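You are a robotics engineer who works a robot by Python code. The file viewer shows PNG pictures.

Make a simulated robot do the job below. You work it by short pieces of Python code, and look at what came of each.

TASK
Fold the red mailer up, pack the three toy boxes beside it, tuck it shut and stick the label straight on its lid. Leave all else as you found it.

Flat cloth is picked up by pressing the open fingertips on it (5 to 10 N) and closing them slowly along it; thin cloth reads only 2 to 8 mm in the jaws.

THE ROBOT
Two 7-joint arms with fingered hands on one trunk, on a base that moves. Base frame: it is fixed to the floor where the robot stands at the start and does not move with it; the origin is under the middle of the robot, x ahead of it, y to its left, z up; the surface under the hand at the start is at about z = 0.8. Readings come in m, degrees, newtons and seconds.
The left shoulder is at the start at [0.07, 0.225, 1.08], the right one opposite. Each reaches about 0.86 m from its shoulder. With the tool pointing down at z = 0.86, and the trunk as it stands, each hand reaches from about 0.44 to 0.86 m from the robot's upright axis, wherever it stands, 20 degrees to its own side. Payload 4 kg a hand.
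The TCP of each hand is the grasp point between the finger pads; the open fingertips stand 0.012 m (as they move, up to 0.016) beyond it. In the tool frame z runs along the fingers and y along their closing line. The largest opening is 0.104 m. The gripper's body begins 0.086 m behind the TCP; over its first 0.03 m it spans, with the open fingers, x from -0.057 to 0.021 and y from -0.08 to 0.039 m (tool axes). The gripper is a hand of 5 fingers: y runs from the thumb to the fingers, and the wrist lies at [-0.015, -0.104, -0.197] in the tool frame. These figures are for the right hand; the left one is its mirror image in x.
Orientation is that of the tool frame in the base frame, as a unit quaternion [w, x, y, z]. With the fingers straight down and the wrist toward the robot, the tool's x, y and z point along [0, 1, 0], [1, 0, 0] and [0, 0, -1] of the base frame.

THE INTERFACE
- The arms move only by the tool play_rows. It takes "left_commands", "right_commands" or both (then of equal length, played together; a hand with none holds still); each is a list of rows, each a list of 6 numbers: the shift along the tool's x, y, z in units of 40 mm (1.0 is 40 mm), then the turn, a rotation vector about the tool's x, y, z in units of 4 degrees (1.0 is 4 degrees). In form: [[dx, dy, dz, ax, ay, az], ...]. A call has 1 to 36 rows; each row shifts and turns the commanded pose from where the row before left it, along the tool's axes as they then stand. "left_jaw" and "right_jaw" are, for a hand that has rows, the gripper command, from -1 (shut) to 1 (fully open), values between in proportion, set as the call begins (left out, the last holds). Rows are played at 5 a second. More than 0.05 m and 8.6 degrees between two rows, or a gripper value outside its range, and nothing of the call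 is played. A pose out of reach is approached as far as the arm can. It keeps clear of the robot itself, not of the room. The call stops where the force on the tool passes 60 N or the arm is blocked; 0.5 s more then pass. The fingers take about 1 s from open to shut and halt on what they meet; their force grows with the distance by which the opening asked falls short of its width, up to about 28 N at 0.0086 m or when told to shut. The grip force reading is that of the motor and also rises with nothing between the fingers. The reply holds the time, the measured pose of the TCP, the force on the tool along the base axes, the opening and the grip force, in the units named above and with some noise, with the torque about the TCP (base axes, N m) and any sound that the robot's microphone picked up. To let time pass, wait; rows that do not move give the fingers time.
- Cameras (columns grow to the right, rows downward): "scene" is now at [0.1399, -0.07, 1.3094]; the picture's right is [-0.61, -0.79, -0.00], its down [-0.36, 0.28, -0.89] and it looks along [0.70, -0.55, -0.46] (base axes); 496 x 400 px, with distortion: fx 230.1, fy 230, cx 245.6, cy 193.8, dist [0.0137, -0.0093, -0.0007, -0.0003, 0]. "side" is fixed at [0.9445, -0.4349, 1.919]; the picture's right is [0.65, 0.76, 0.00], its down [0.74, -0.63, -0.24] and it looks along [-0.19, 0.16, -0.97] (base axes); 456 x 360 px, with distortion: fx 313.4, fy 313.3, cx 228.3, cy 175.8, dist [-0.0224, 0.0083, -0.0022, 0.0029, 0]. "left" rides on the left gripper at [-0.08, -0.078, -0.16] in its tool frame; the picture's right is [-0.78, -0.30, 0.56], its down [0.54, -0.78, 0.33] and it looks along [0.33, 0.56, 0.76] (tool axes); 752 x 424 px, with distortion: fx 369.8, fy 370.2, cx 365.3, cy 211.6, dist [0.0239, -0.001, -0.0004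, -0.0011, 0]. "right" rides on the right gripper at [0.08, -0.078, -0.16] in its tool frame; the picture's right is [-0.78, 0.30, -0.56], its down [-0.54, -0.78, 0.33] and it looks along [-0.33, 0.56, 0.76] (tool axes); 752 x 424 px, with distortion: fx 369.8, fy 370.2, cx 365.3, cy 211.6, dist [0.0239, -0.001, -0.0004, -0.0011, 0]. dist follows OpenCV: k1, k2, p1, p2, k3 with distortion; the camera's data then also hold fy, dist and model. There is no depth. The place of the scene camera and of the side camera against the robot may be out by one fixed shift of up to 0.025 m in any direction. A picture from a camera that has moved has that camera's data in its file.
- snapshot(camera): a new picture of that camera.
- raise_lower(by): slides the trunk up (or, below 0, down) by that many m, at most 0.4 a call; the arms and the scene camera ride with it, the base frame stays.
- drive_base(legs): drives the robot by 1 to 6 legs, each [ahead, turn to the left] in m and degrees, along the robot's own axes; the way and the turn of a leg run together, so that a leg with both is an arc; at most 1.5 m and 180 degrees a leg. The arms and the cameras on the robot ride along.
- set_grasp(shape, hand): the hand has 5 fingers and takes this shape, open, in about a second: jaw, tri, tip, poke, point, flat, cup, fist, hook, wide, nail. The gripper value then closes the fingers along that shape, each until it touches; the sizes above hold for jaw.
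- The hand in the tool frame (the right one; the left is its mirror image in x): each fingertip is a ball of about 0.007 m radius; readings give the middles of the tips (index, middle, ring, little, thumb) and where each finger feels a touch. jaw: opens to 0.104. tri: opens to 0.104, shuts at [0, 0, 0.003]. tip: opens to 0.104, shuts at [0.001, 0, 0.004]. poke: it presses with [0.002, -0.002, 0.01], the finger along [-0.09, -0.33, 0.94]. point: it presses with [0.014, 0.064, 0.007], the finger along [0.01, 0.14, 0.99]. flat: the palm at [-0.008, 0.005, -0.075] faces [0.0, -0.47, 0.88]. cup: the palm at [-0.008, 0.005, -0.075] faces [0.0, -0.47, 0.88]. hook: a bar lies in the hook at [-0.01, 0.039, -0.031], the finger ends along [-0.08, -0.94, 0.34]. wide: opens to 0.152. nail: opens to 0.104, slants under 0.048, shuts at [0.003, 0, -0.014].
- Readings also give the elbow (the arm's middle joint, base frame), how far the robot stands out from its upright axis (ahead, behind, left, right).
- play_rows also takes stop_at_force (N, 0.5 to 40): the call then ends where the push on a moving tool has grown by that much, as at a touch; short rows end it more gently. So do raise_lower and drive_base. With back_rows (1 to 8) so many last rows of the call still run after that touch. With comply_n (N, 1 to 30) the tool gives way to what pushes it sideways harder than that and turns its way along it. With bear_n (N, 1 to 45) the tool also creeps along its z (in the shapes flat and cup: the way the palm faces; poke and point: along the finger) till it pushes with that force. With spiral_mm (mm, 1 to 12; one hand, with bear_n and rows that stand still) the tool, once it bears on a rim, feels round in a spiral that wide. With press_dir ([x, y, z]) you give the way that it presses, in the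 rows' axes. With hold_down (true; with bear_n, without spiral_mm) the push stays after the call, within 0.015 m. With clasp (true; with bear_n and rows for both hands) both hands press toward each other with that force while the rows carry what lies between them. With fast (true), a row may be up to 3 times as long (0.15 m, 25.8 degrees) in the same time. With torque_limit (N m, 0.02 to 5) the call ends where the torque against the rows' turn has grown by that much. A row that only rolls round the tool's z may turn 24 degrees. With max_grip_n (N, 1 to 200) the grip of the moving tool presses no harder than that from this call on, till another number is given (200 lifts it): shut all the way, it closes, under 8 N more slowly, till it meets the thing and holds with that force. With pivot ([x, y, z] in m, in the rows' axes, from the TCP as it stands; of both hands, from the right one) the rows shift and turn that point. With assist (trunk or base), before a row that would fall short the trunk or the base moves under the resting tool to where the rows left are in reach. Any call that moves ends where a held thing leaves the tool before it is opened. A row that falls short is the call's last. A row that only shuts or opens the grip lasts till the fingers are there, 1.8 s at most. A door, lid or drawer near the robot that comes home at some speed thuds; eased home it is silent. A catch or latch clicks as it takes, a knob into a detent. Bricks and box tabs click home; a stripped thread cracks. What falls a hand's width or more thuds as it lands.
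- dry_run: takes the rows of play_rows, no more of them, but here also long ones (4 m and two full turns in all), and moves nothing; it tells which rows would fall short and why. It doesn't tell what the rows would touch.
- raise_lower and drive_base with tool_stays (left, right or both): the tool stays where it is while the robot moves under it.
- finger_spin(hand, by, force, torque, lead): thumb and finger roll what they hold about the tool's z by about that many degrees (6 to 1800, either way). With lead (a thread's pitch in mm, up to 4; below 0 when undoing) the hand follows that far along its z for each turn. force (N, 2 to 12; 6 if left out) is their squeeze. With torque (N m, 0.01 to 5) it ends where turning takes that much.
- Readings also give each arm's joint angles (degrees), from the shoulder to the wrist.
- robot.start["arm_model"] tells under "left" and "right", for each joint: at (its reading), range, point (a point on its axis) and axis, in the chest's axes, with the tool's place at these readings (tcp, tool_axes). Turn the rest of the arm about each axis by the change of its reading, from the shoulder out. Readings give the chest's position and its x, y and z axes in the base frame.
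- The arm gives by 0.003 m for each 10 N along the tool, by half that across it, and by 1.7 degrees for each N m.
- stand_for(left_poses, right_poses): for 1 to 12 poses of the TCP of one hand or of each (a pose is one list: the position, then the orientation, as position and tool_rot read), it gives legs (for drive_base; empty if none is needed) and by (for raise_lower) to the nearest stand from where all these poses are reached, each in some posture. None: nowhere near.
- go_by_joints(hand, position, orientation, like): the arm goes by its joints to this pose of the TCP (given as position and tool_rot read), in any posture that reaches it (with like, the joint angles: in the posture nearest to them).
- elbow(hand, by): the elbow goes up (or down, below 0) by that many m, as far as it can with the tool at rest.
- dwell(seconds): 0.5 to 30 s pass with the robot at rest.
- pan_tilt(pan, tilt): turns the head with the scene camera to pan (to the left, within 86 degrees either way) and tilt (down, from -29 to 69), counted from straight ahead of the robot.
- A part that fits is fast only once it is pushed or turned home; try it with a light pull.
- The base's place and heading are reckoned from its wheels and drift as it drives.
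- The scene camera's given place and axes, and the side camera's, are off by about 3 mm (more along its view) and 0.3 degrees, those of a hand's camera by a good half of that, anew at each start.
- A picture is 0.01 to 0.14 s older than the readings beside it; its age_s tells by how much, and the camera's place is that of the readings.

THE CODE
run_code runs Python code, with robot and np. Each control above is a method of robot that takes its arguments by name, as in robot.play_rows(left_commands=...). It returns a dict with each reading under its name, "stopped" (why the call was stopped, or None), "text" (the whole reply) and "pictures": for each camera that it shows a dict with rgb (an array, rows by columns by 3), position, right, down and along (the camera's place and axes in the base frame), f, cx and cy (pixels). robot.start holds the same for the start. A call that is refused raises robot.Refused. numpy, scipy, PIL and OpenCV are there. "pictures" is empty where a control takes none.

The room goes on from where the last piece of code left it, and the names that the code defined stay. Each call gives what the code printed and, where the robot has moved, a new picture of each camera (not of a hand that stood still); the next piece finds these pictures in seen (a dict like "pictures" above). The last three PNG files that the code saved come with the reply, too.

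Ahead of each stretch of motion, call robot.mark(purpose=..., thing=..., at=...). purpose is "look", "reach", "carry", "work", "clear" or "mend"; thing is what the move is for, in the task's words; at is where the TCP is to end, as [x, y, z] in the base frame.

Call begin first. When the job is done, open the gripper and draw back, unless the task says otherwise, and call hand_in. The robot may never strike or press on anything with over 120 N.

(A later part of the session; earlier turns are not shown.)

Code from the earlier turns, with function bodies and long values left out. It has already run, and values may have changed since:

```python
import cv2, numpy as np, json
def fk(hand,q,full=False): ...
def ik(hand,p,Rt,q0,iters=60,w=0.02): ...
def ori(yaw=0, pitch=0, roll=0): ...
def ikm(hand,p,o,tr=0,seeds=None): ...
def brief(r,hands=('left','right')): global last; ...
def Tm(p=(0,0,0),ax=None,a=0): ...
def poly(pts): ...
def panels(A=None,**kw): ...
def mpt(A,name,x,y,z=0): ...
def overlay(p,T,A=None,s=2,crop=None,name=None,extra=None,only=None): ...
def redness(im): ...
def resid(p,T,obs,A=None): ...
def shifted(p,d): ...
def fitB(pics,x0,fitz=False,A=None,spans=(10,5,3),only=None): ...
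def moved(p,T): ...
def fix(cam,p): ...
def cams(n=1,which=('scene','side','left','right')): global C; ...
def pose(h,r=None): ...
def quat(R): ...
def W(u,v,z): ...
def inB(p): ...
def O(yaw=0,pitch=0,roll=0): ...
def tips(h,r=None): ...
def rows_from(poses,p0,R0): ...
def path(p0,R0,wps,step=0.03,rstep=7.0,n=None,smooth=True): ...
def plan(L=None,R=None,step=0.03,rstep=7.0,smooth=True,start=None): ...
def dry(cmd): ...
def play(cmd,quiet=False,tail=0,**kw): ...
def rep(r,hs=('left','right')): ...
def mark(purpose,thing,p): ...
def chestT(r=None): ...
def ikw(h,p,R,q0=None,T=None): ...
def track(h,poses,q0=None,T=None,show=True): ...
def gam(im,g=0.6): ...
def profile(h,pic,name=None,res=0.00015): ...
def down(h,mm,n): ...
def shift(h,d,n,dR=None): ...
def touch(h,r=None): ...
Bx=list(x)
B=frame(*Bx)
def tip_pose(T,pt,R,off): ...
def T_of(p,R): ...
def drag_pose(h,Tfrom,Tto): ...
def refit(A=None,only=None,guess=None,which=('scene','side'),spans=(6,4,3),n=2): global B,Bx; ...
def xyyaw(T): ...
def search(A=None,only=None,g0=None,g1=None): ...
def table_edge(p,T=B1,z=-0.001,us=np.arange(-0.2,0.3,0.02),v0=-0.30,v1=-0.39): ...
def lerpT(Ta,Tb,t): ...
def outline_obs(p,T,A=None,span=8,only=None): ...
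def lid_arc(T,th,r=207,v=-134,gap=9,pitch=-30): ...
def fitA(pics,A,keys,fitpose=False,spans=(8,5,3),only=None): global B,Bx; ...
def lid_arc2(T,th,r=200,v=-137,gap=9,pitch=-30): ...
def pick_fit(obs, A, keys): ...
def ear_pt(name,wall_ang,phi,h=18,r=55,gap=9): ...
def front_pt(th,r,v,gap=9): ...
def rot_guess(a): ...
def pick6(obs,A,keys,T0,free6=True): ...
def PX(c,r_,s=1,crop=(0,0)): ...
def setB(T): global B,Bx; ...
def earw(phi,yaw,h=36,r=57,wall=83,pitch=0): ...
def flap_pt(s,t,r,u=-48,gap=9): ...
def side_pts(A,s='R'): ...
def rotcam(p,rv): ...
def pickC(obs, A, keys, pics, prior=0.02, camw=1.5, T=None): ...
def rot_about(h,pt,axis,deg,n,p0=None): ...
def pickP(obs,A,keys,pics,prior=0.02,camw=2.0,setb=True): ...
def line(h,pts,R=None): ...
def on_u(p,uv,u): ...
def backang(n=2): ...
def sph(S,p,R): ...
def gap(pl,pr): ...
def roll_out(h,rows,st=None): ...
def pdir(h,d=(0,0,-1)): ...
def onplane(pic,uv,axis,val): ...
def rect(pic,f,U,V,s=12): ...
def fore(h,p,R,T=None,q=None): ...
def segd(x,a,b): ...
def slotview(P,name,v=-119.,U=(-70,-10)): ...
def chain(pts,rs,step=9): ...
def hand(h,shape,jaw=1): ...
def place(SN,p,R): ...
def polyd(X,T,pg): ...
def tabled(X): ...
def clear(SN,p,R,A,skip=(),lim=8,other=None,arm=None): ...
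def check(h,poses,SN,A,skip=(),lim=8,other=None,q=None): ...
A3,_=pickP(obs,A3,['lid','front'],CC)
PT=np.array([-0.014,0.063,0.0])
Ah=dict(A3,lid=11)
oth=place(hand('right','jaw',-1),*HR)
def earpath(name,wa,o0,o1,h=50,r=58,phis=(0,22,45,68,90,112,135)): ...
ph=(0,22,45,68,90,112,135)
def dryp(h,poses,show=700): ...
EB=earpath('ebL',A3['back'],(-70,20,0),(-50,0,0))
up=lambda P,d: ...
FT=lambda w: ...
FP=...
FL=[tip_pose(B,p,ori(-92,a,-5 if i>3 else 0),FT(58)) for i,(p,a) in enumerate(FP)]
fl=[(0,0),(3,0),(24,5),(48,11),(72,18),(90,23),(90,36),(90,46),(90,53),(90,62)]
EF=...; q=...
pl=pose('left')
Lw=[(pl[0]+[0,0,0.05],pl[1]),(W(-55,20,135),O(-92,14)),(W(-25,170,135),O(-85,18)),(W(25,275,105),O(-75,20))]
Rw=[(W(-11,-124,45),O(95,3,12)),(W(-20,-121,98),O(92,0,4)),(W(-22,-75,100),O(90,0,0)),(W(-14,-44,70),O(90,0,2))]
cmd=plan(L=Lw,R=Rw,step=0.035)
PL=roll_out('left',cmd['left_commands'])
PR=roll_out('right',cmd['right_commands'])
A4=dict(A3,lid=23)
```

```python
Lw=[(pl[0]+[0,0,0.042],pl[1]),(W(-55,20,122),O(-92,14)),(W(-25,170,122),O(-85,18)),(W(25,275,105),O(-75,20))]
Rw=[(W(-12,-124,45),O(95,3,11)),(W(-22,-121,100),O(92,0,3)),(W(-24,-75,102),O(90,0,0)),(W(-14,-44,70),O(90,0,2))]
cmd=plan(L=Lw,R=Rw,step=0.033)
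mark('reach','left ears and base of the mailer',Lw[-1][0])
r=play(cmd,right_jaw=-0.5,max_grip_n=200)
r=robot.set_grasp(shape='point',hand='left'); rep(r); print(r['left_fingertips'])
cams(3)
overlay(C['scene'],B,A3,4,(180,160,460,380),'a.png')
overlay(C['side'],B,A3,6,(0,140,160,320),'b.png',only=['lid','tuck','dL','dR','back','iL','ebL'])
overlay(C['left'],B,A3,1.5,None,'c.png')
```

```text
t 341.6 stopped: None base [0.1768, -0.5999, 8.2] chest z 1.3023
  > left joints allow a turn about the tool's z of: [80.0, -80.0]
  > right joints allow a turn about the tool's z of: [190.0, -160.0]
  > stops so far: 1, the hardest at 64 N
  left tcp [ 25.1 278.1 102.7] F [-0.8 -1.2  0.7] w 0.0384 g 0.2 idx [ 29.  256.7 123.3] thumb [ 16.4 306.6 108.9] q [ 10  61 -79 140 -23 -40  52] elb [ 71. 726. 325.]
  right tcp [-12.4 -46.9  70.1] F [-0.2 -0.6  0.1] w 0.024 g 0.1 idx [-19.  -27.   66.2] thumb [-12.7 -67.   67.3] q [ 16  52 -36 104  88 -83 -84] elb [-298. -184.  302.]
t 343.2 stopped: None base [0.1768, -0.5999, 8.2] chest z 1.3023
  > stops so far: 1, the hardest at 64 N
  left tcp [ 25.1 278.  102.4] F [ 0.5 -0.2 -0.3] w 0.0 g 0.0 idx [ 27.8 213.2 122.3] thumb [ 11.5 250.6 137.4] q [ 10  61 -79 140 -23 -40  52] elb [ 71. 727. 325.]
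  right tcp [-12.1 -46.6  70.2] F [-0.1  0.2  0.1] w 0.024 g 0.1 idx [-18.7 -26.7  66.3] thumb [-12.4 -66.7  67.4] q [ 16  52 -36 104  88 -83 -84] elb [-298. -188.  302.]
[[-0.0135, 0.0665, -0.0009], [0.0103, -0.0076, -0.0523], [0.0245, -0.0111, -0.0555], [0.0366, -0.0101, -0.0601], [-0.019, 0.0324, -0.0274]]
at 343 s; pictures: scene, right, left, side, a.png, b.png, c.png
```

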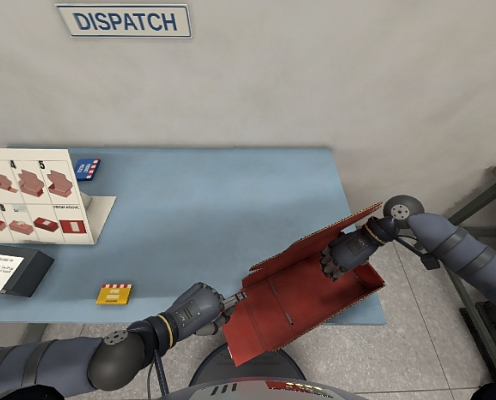

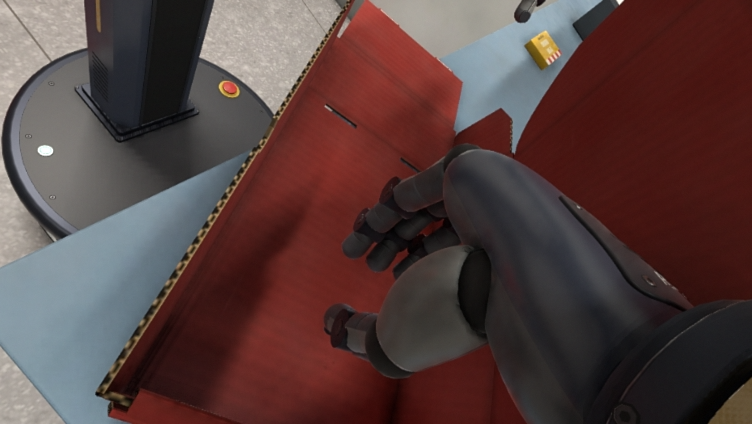

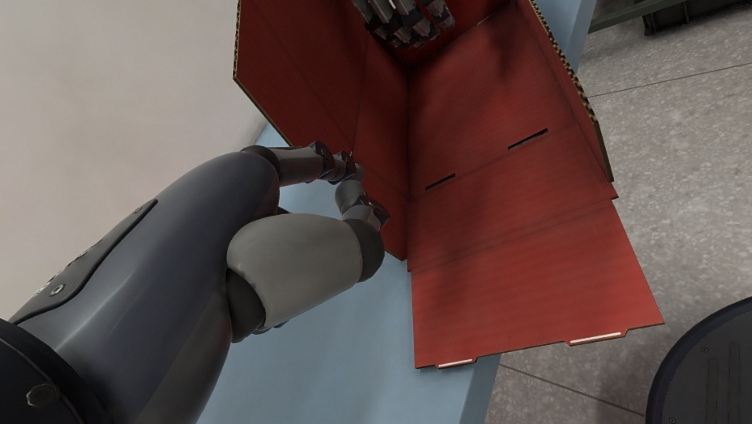

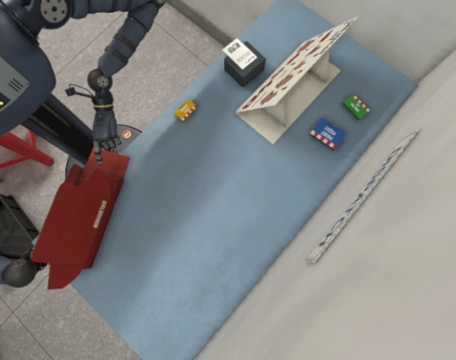

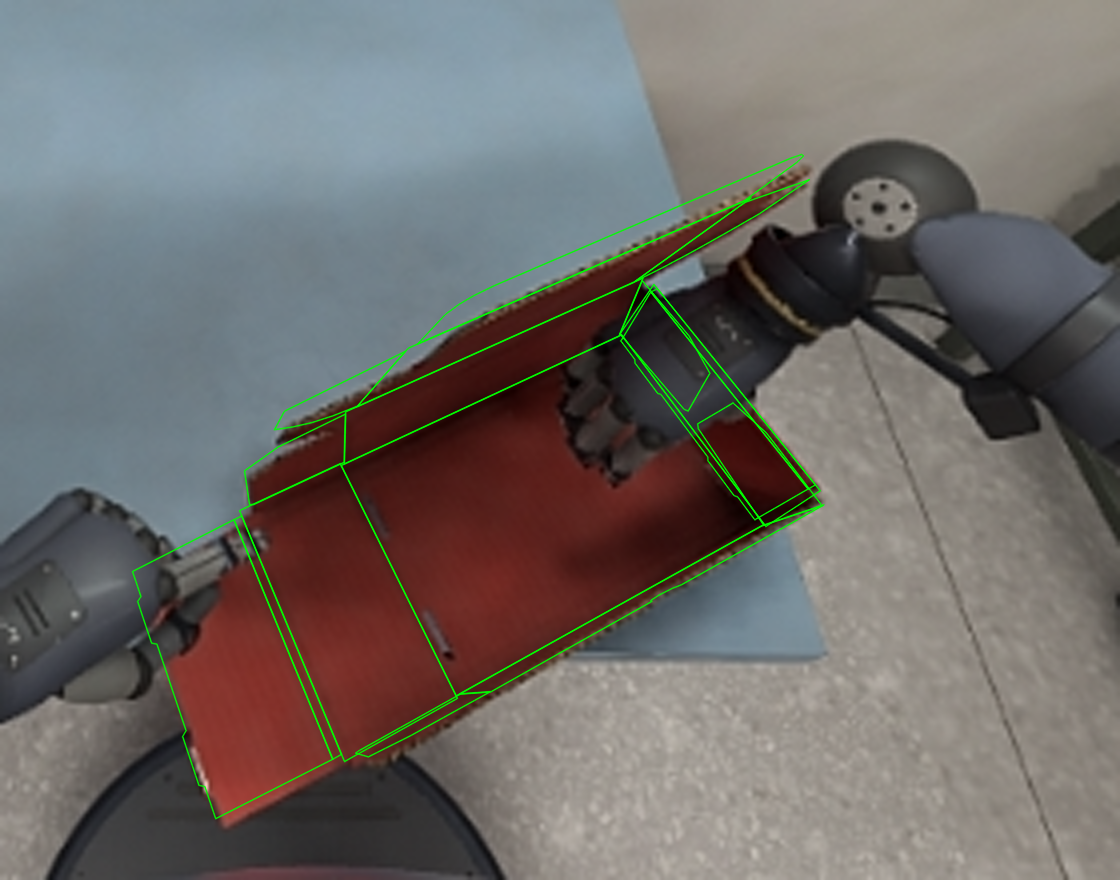

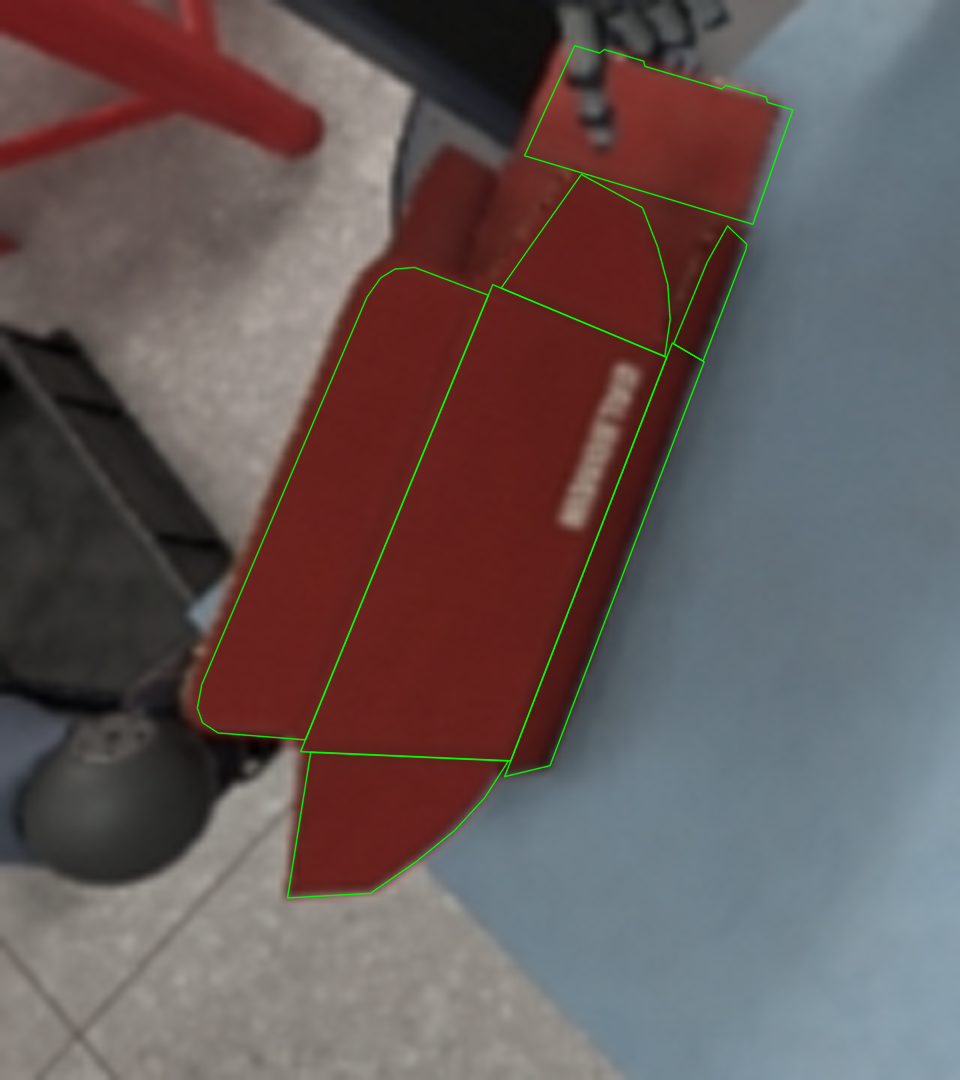

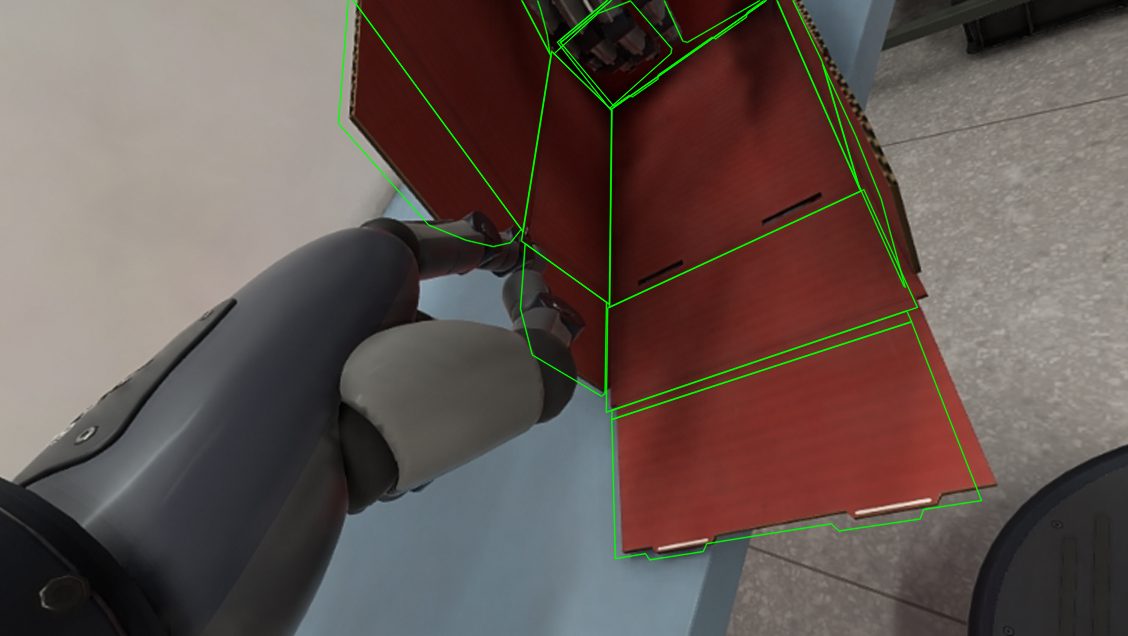

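```python
L15=lambda c,r_:PX(c,r_,1.5)
obs=[('left','iL',74,76,L15(623,551)),('left','iL',-74,76,L15(997,486)),('left','oL',-80.5,80,L15(927,296)),('left','oL',80.5,80,L15(611,408)),('left','dL',126,68,L15(350,119)),('left','efL',-6,75,L15(918,271)),
('right','front',-77.5,-123,np.array([100,397.])),('right','ebL',60,75,np.array([503,109.])),('right','iL',74,76,np.array([462,83.])),
('scene','iL',-74,76,PX(225,826,4,(180,160))),('scene','efL',-60,75,PX(378,765,4,(180,160))),('side','iL',74,76,PX(782,98,6,(0,140))),('side','dR',126,-68,PX(288,897,6,(0,140))),('side','efL',-60,75,PX(448,145,6,(0,140)))]
A3,CC=pickP(obs,dict(A3,efL=0,ebL=0),['lid','front','back','oL','efL'],C)
overlay(CC['left'],B,A3,1.5,None,'a.png'); overlay(CC['right'],B,A3,1.5,None,'b.png')
print(Bx[2]-7.75)
```

```text
{'lid': 23.5, 'front': 84.8, 'back': 80.2, 'oL': 0.6, 'efL': -1.6} shift [-1.5 -2.4  0.8] B1 [-164.  -178.4] cam [ 0.05 -0.07 -0.06  0.24  0.22 -0.46] res [ 0.3  1.2 -0.1 -1.  -0.7 -0.5  0.5 -0.4 -0.3 -0.8  0.7  2.4  0.1 -0.3
  0.6  0.7 -0.6 -0.3 -0.2 -0.   0.  -0.5  0.1  1.7  0.1  0.6 -0.2  0.4]
25.738770298261386
at 343 s; pictures: a.png, b.png
```

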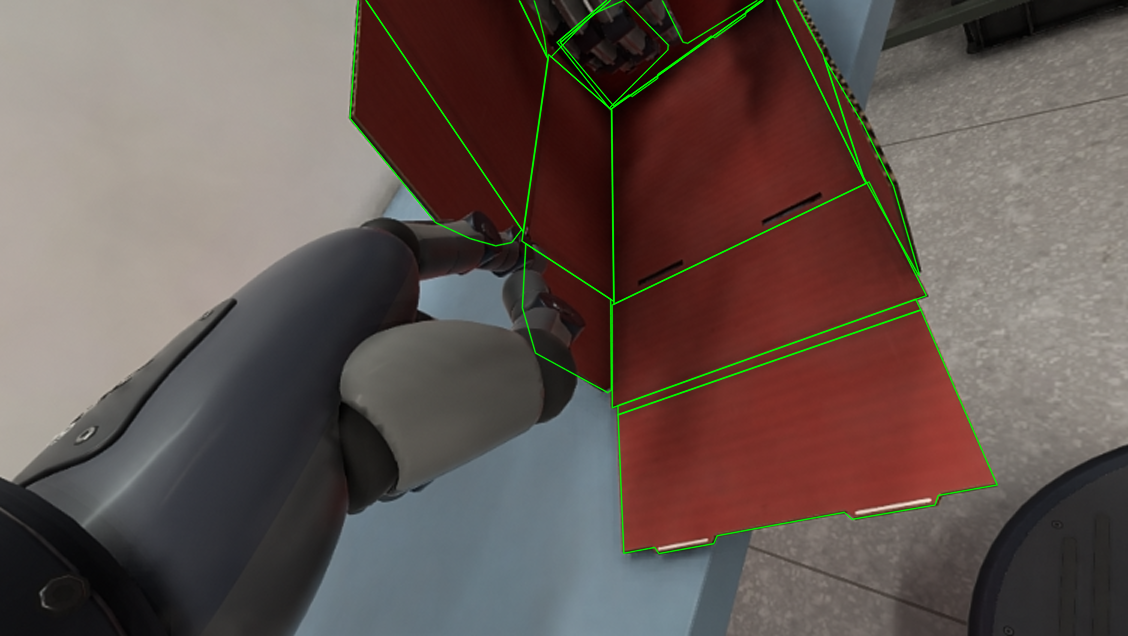

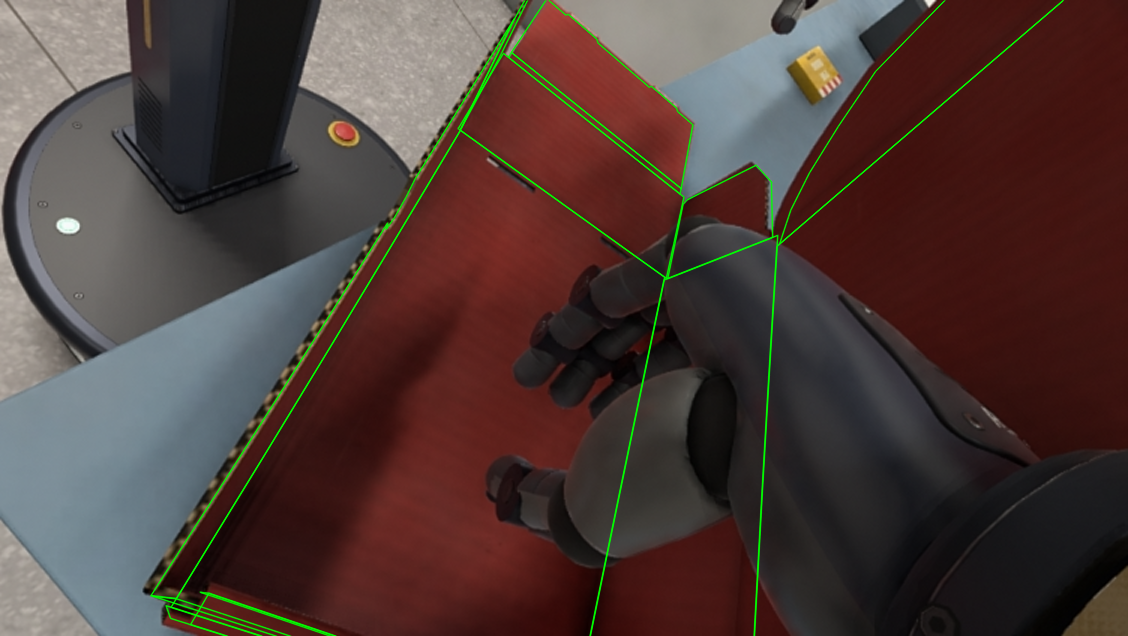

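```python
_hand0=hand
def hand(h,shape,jaw=1):
    S,N=_hand0(h,shape,jaw)
    if shape=='point':
        k=N!='thumb'; t=np.array(chain([(0,-50,-105),(6,-33,-78),(16,-14,-48),(20,13,-30),(19,32,-27)],[24,22,14,9.5,7.2]),float)
        if h=='left': t[:,0]*=-1
        S=np.r_[S[k],t]; N=np.r_[N[k],['thumb']*len(t)]
    return S,N
PT=np.array([-0.0135,0.0665,-0.001])
Ah=dict(A3,lid=18)
for u0,ro in [(0,5),(3,5),(5,6)]:
    HR=tip_pose(B,(u0,-42,9),ori(90,0,ro),np.array([0,0,0.004])); print(u0,ro,clear(hand('right','jaw',-1),*HR,Ah,lim=12))
HR=tip_pose(B,(2,-42,14),ori(90,0,5),np.array([0,0,0.004])); oth=place(hand('right','jaw',-1),*HR)
EB=earpath('ebL',A3['back'],(-66,14,-4),(-48,0,-4),h=52,r=56)
st=tip_pose(B,(106,188,54),ori(-66,14,-4),PT)
Lw=[tip_pose(B,(80,226,90),ori(-70,17,-2),PT),tip_pose(B,(108,214,60),ori(-66,14,-4),PT),st]
cmd=plan(L=Lw,R=[(W(-6,-43,40),O(90,0,3)),HR],step=0.025)
PL=roll_out('left',cmd['left_commands']); PR=roll_out('right',cmd['right_commands'])
q=check('left',PL,hand('left','point'),A3); check('right',PR,hand('right','jaw',-1),A3); dry(cmd)
q=check('left',EB,hand('left','point'),lambda i:dict(Ah,ebL=ph[i]),other=oth,q=q)
print([np.round(ear_pt('ebL',80,f,52,56)) for f in ph])
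```

```text
0 5 base/mid:-1 lid/wrist:7 dR/wrist:-3 table/mid:2
3 5 base/mid:-1 lid/wrist:5 dR/wrist:-6 table/mid:2
5 6 base/mid:-2 lid/wrist:1 tuck/wrist:9 dR/wrist:-12 table/mid:2
0 [ 50 289  88] [  6  62 -74 137 -23 -35  56]  
1 [ 67 291  73] [  4  62 -70 133 -22 -32  58]  
2 [ 81 285  55] [  5  59 -68 129 -17 -31  57]  
3 [ 94 276  41] [  6  56 -68 126 -13 -32  55]  
4 [ 91 252  36] [  7  51 -68 124 -10 -35  52]  ebL/idx:4
0 [-10 -44  59] [ 22  54 -46 102  91 -78 -85]  
1 [ -8 -43  49] [ 25  55 -51 100  92 -75 -86]  lid/palm:8 dR/palm:8
2 [ -6 -43  38] [ 27  54 -55  98  93 -73 -87]  lid/wrist:4 tuck/wrist:6 dR/wrist:-0
3 [ -2 -42  28] [ 29  53 -58  96  94 -73 -88]  lid/wrist:-1 tuck/wrist:3 dR/wrist:-10
4 [  2 -42  18] [ 31  51 -60  93  94 -73 -88]  base/mid:4 lid/wrist:-4 tuck/wrist:1 dR/wrist:-19 table/mid:7
dry 5 : every row is in reach
left fingertips at the last pose, as now bent (base frame): [[0.529, -0.523, 0.855], [0.472, -0.456, 0.885], [0.476, -0.442, 0.888], [0.483, -0.43, 0.89], [0.496, -0.505, 0.873]]
right fingertips at the last pose, as now bent (base frame): [[0.552, -0.76, 0.814], [0.566, -0.751, 0.813], [0.58, -0.74, 0.815], [0.591, -0.73, 0.826], [0.579, -0.79, 0.814]]
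0 [ 82 243  33] [  6  49 -67 123 -11 -36  50]  ebL/idx:-7
1 [ 57 242  39] [  2  46 -66 127 -13 -44  50]  ebL/idx:-4
2 [ 33 232  45] [ -1  41 -66 129 -15 -53  49]  ebL/idx:-0
3 [ 15 214  50] [ -2  34 -67 129 -17 -61  47]  ebL/idx:2
4 [  4 193  54] [ -3  27 -66 128 -18 -68  45]  ebL/idx:3
5 [  2 170  57] [ -3  20 -64 125 -18 -73  43]  ebL/idx:4
6 [  8 148  58] [ -2  14 -63 121 -17 -78  42]  ebL/idx:4 dL/lit:7
[array([ 97., 179.,  51.]), array([ 76., 178.,  54.]), array([ 55., 169.,  58.]), array([ 40., 152.,  61.]), array([ 33., 132.,  62.]), array([ 34., 110.,  62.]), array([43., 90., 60.])]
at 343 s; pictures: scene, side
```

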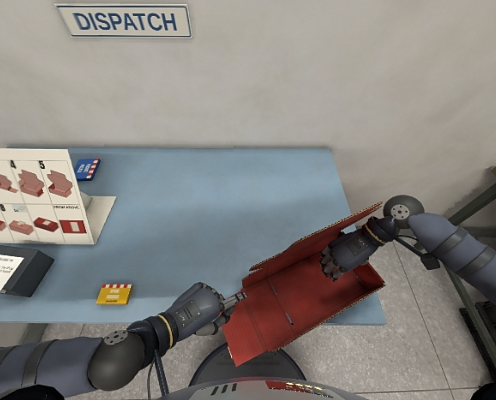

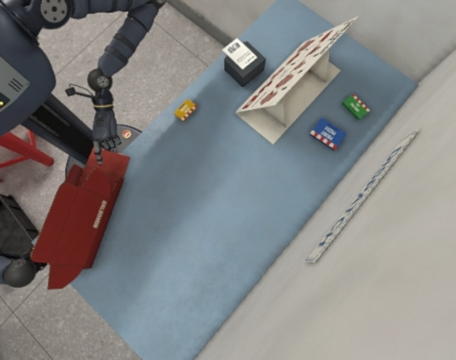

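```python
HR0=tip_pose(B,(0,-42,12),ori(90,0,0.5),np.array([0,0,0.004]))
st=tip_pose(B,(106,188,48),ori(-66,14,-4),PT)
Lw=[tip_pose(B,(80,226,88),ori(-70,17,-2),PT),tip_pose(B,(108,214,56),ori(-66,14,-4),PT),st]
cmd=plan(L=Lw,R=[HR0],step=0.025)
mark('reach','left back ear of the mailer',st[0])
r=play(cmd,right_jaw=-1,max_grip_n=10)
mark('work','base of the mailer',HR0[0]-[0,0,0.003])
rows=[[0]*6]*4+rows_from(rot_about('right',(5,-42,3),(0,1,0),4.5,2),*pose('right'))+[[0]*6]*2
r=robot.play_rows(right_commands=rows,bear_n=24,press_dir=pdir('right'),hold_down=True); rep(r)
cams(2)
overlay(C['scene'],B,Ah,4,(180,160,460,380),'a.png')
overlay(C['left'],B,Ah,1.5,None,'c.png')
```

```text
t 344.7 stopped: None base [0.1768, -0.5999, 8.2] chest z 1.3009
  > left joints allow a turn about the tool's z of: [290.0, -130.0]
  > right joints allow a turn about the tool's z of: [150.0, -160.0]
  > stops so far: 1, the hardest at 64 N
  left tcp [ 91.9 250.9  29.6] F [-0.1 -0.1  0. ] w 0.0 g 0.1 idx [104.9 190.1  46.1] thumb [ 87.2 223.2  64.5] q [ 14  52 -76 123 -15 -35  60] elb [ 90. 690. 290.]
  right tcp [ -1.  -41.5  14.2] F [ 0.8 -0.3  1.8] w 0.0 g 9.7 idx [ -7.3 -38.   10.2] thumb [ -0.9 -46.7  10.4] q [ 16  47 -39  96  84 -80 -91] elb [-287. -160.  275.]
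t 346.4 stopped: None base [0.1768, -0.6, 8.2] chest z 1.3008
  > left_mean force: [-0.14, 0.1, -0.48]
  > right_mean force: [-3.17, -2.51, 24.66]
  > right_still pressing with: 24
  > right_touch: [[0.0028, 0.0041, 0.0083], [-0.0136, 0.0025, 0.0079], -, -, [0.0005, -0.0033, 0.0067]]
  > right joints allow a turn about the tool's z of: [170.0, -150.0]
  > stops so far: 1, the hardest at 64 N
  left tcp [ 91.  252.2  30.6] F [0.8 0.8 0.2] w 0.0 g 0.0 idx [103.9 191.5  47.4] thumb [ 86.1 224.7  65.6] q [ 14  52 -76 123 -15 -35  60] elb [ 90. 690. 290.]
  right tcp [  0.1 -39.6  14.2] F [-3.7 -0.4 24.6] w 0.0 g 9.9 idx [ -5.6 -36.8  11.3] thumb [  1.  -42.6  12.2] q [ 18  44 -41  92  84 -83 -89] elb [-270. -156.  273.]
at 346 s; pictures: scene, right, left, side, a.png, c.png
```

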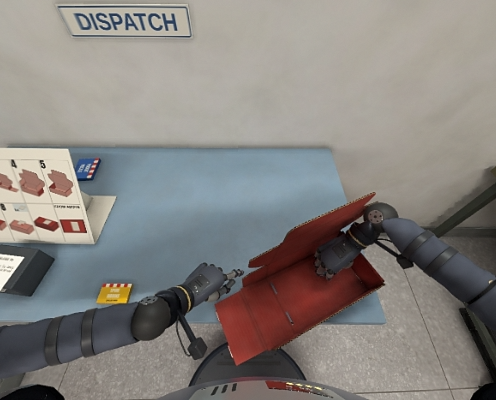

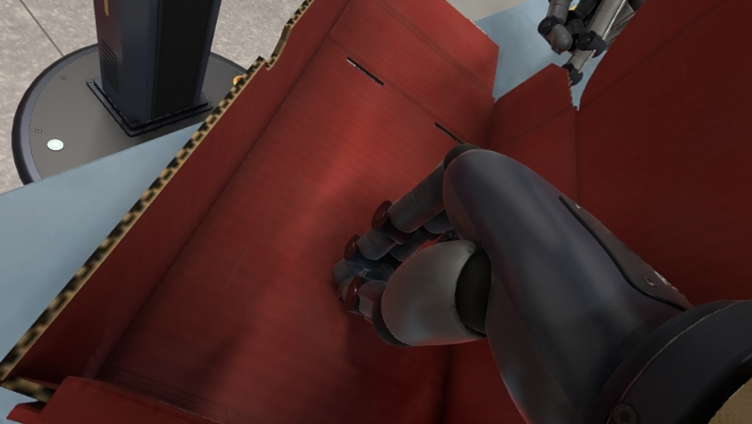

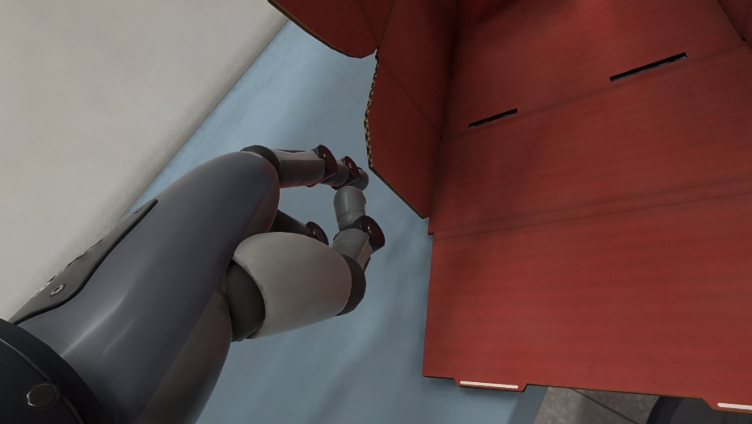

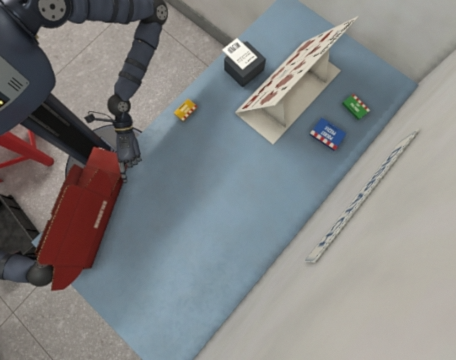

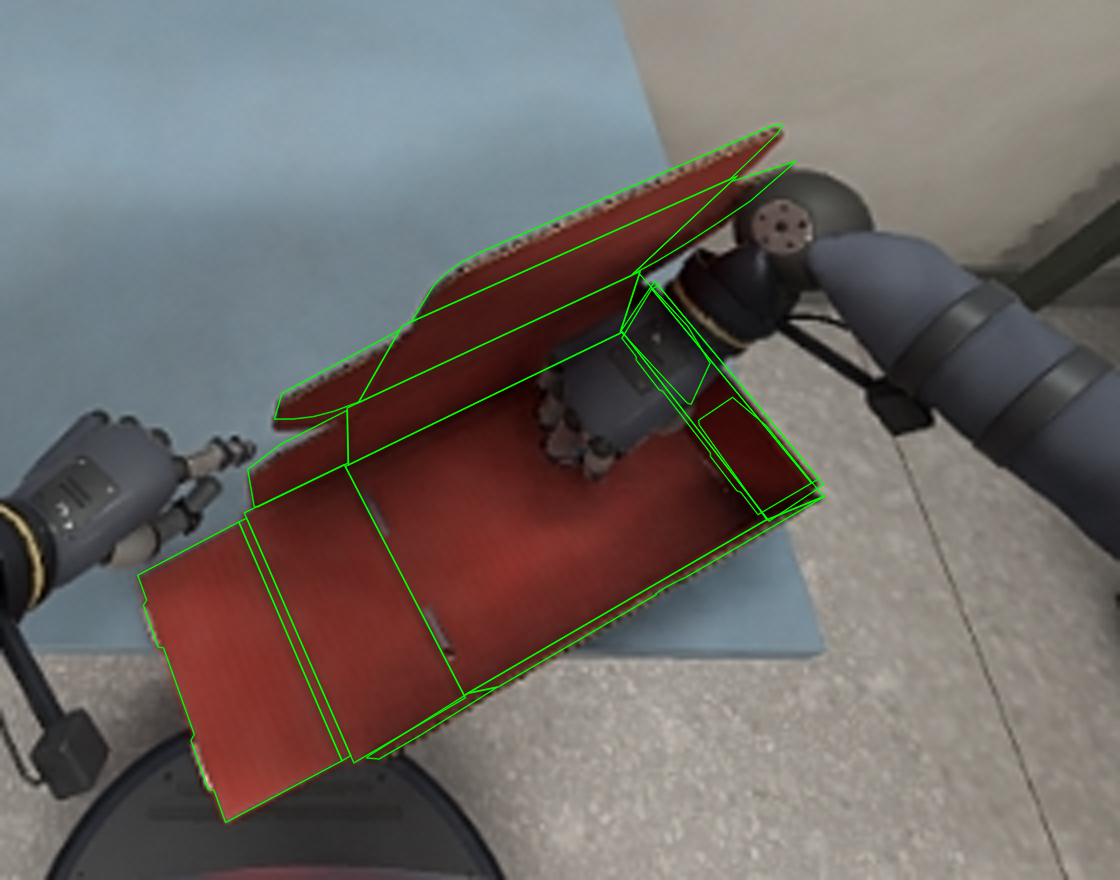

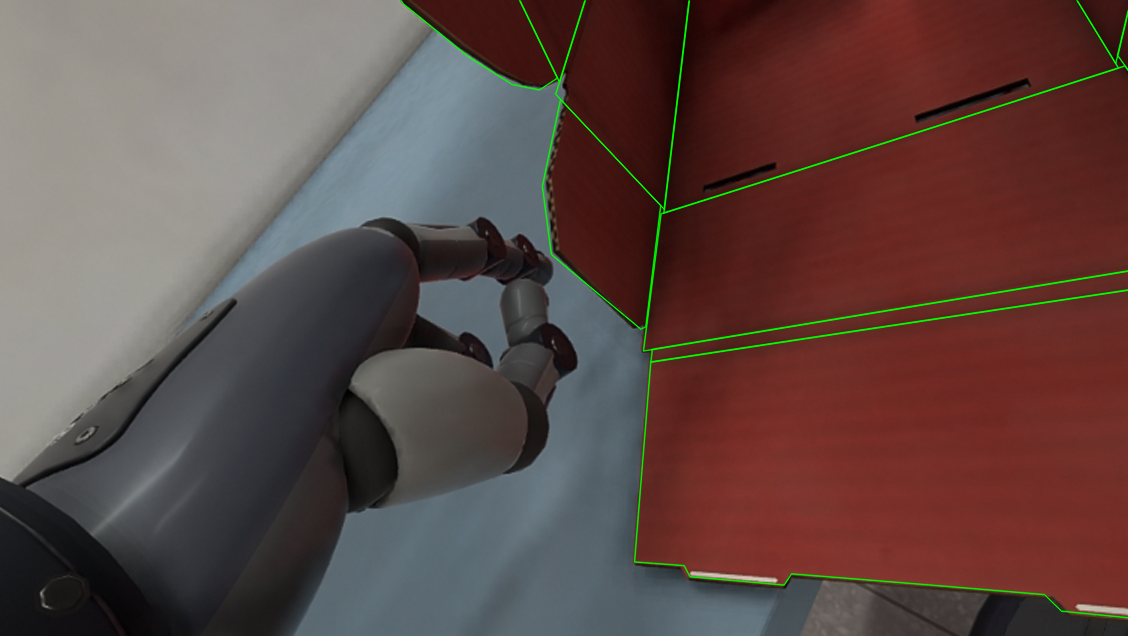

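```python
def earpath(name,wa,o0,o1,h=46,r=56,phis=(0,22,45,68,90,112,135),gap=7):
    out=[]
    for f in phis:
        t=f/135; o=np.array(o0)*(1-t)+np.array(o1)*t; out.append(tip_pose(B,ear_pt(name,wa,f,h,r,gap),ori(*o),PT))
    return out
phs=(0,15,30,45,60,75,90,105,118,128,136)
EB=earpath('ebL',83,(-66,14,-4),(-48,0,-4),phis=phs)
cmd={'left_commands':rows_from(EB,*pose('left'))}
mark('work','left back ear of the mailer',EB[-1][0])
r=play(cmd)
cams(2,('scene','left','right'))
A4=dict(Ah,ebL=135,back=82,lid=16)
overlay(C['scene'],B,A4,4,(180,160,460,380),'a.png',only=['base','back','ebL','iL','efL'])
overlay(C['left'],B,A4,1.5,None,'c.png',only=['base','back','ebL','iL','efL'])
```

```text
t 349.7 stopped: None base [0.1768, -0.6, 8.2] chest z 1.3008
  > left_touch: [[-0.0107, 0.069, -0.0027], -, -, -, -]
  > right_still pressing with: 24
  > right_touch: [[0.0026, 0.0043, 0.0083], [-0.0114, 0.002, 0.0074], -, -, [0.0023, -0.0034, 0.0074]]
  > left joints allow a turn about the tool's z of: [270.0, -60.0]
  > stops so far: 1, the hardest at 64 N
  left tcp [  6.7 145.8  51. ] F [-0.   0.4  0.5] w 0.096 g 0.0 idx [38.3 90.8 52.4] thumb [ 15.8 112.2  79.1] q [ 12  18 -75 119 -12 -81  57] elb [ 30. 538. 187.]
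at 350 s; pictures: scene, left, side, a.png, c.png
```

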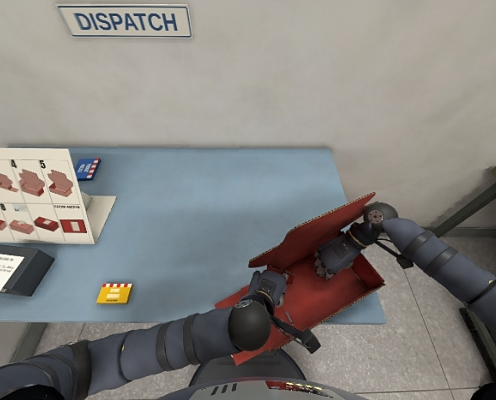

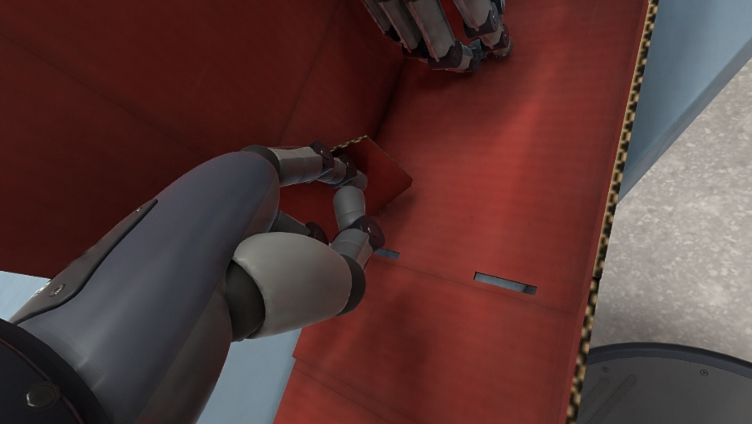

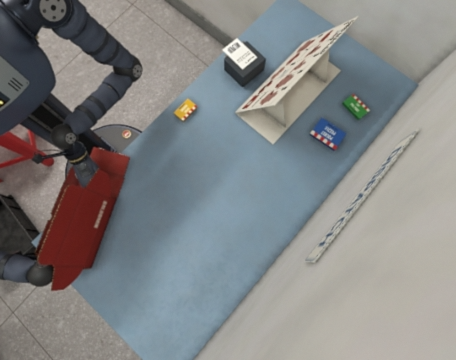

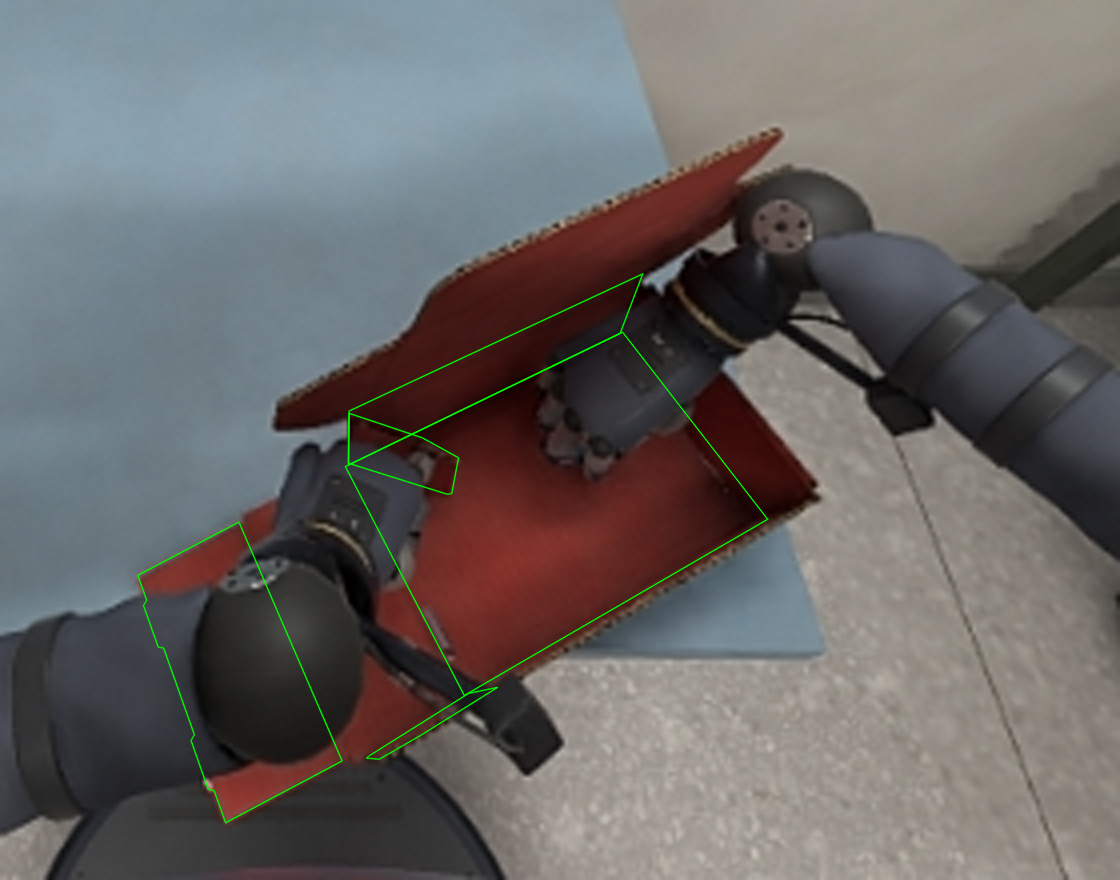

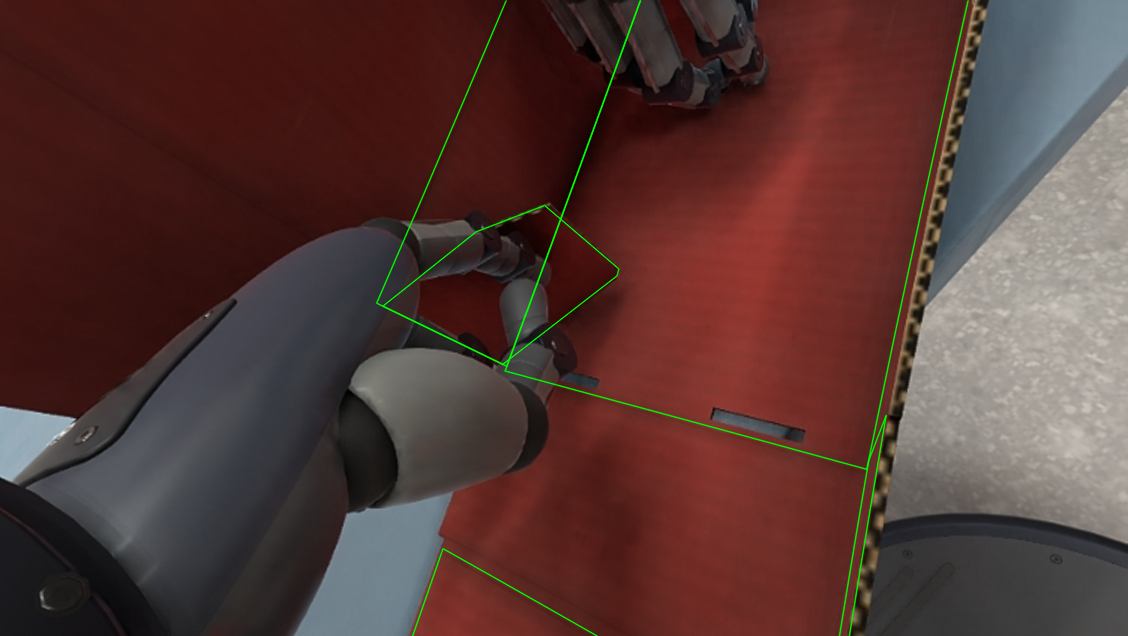

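```python
ret=earpath('ebL',83,(-75,10,-4),(-48,0,-4),phis=(124,110,95,80))
EF=earpath('efL',84.5,(-115,10,0),(-85,0,0),phis=phs)
p0=pose('left')
mid=path(*ret[-1],[tip_pose(B,(0,195,62),ori(-82,10,0),PT),tip_pose(B,(-62,218,58),ori(-104,10,0),PT),tip_pose(B,(-100,210,50),ori(-115,10,0),PT),tip_pose(B,(-102,186,46),ori(-115,10,0),PT)],0.028,7)
PP=ret+mid+EF
n0=len(ret)+len(mid)
check('left',PP,hand('left','point'),lambda i:dict(A4,ebL=[124,110,95,80][i] if i<4 else 78,efL=0 if i<n0 else phs[i-n0],front=84),other=oth)
cmd={'left_commands':rows_from(PP,*p0)}; print(np.abs(np.array(cmd['left_commands'])).max(0)); dry(cmd);
```

```text
0 [  2 157  50] [  7  20 -72 122 -14 -77  52]  ebL/idx:2
1 [  1 172  49] [  4  23 -70 124 -14 -74  48]  ebL/idx:2
2 [  2 188  48] [  2  27 -68 126 -13 -69  45]  ebL/idx:1
3 [  8 203  47] [  1  31 -67 127 -11 -64  43]  ebL/idx:1
4 [ 12 226  48] [  1  38 -67 130  -8 -57  39]  
5 [ 12 245  49] [  1  44 -68 131  -6 -50  35]  
6 [  8 258  49] [  2  49 -69 132  -3 -43  30]  
7 [ -2 265  49] [  4  51 -71 132   2 -39  24]  
8 [-14 272  48] [  7  53 -74 132   9 -36  15]  
9 [-27 276  47] [ 10  54 -77 131  17 -34   5]  
10 [-40 277  44] [ 12  53 -79 130  25 -33  -5]  
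11 [-58 266  38] [ 14  49 -80 128  33 -36 -15]  
12 [-62 240  34] [ 13  43 -77 125  35 -40 -18]  efL/idx:3
13 [-50 232  34] [ 12  42 -75 124  38 -41 -21]  efL/idx:-8
14 [-39 235  36] [ 10  42 -71 125  36 -43 -19]  efL/idx:-6
15 [-28 233  39] [  8  42 -68 126  34 -45 -16]  efL/idx:-3
16 [-19 228  41] [  7  40 -65 126  31 -48 -13]  efL/idx:-1
17 [-12 219  44] [  6  38 -64 126  28 -51  -9]  efL/idx:1
18 [ -8 208  46] [  6  35 -63 126  24 -55  -5]  efL/idx:2
19 [ -8 195  47] [  6  31 -63 125  20 -58  -1]  efL/idx:2
20 [-12 181  49] [  5  28 -64 124  16 -62   3]  efL/idx:2
21 [-19 170  49] [  5  24 -65 123  11 -65   7]  efL/idx:1
22 [-26 161  50] [  5  22 -66 123   8 -67  10]  efL/idx:1
23 [-32 155  50] [  5  20 -67 122   5 -69  12]  efL/idx:1
[0.35968597 0.60362022 0.22439793 0.36939173 0.3037678  1.72275278]
dry 24 : every row is in reach
left fingertips at the last pose, as now bent (base frame): [[0.462, -0.684, 0.85], [0.438, -0.616, 0.908], [0.447, -0.605, 0.912], [0.457, -0.597, 0.917], [0.439, -0.663, 0.877]]
at 350 s; pictures: scene, side
```

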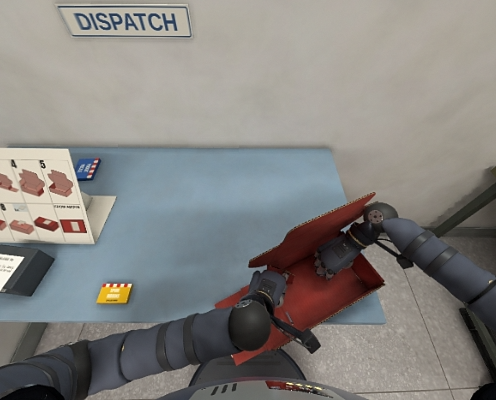

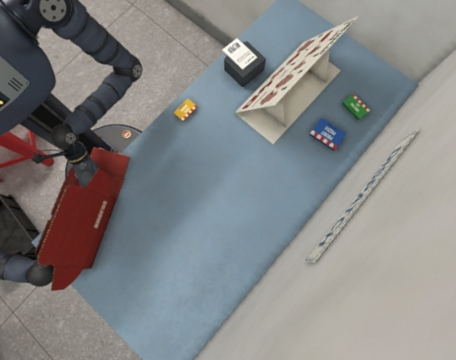

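```python
mark('work','left front ear of the mailer',EF[-1][0])
r=play(cmd)
cams(2,('scene','left','right'))
A4=dict(A4,ebL=78,efL=135,front=84)
overlay(C['right'],B,A4,1.5,None,'a.png',only=['base','back','ebL','iL','efL','front'])
overlay(C['left'],B,A4,1.5,None,'c.png',only=['base','back','ebL','iL','efL'])
```

```text
t 355.0 stopped: None base [0.1768, -0.6, 8.2] chest z 1.3004
  > left_touch: [[-0.0188, 0.0674, -0.0029], -, -, -, -]
  > right_still pressing with: 24
  > right_touch: [[0.0018, 0.0041, 0.0078], [-0.0124, 0.0009, 0.007], -, -, -]
  > left joints allow a turn about the tool's z of: [180.0, -90.0]
  > stops so far: 1, the hardest at 64 N
  left tcp [-30.1 152.8  49.9] F [ 1.6  0.4 -0.3] w 0.096 g 0.0 idx [-38.2  89.4  50.2] thumb [-44.9 120.3  76.9] q [ 31  24 -92 122   8 -66  40] elb [126. 529. 232.]
at 355 s; pictures: scene, left, side, a.png, c.png
```

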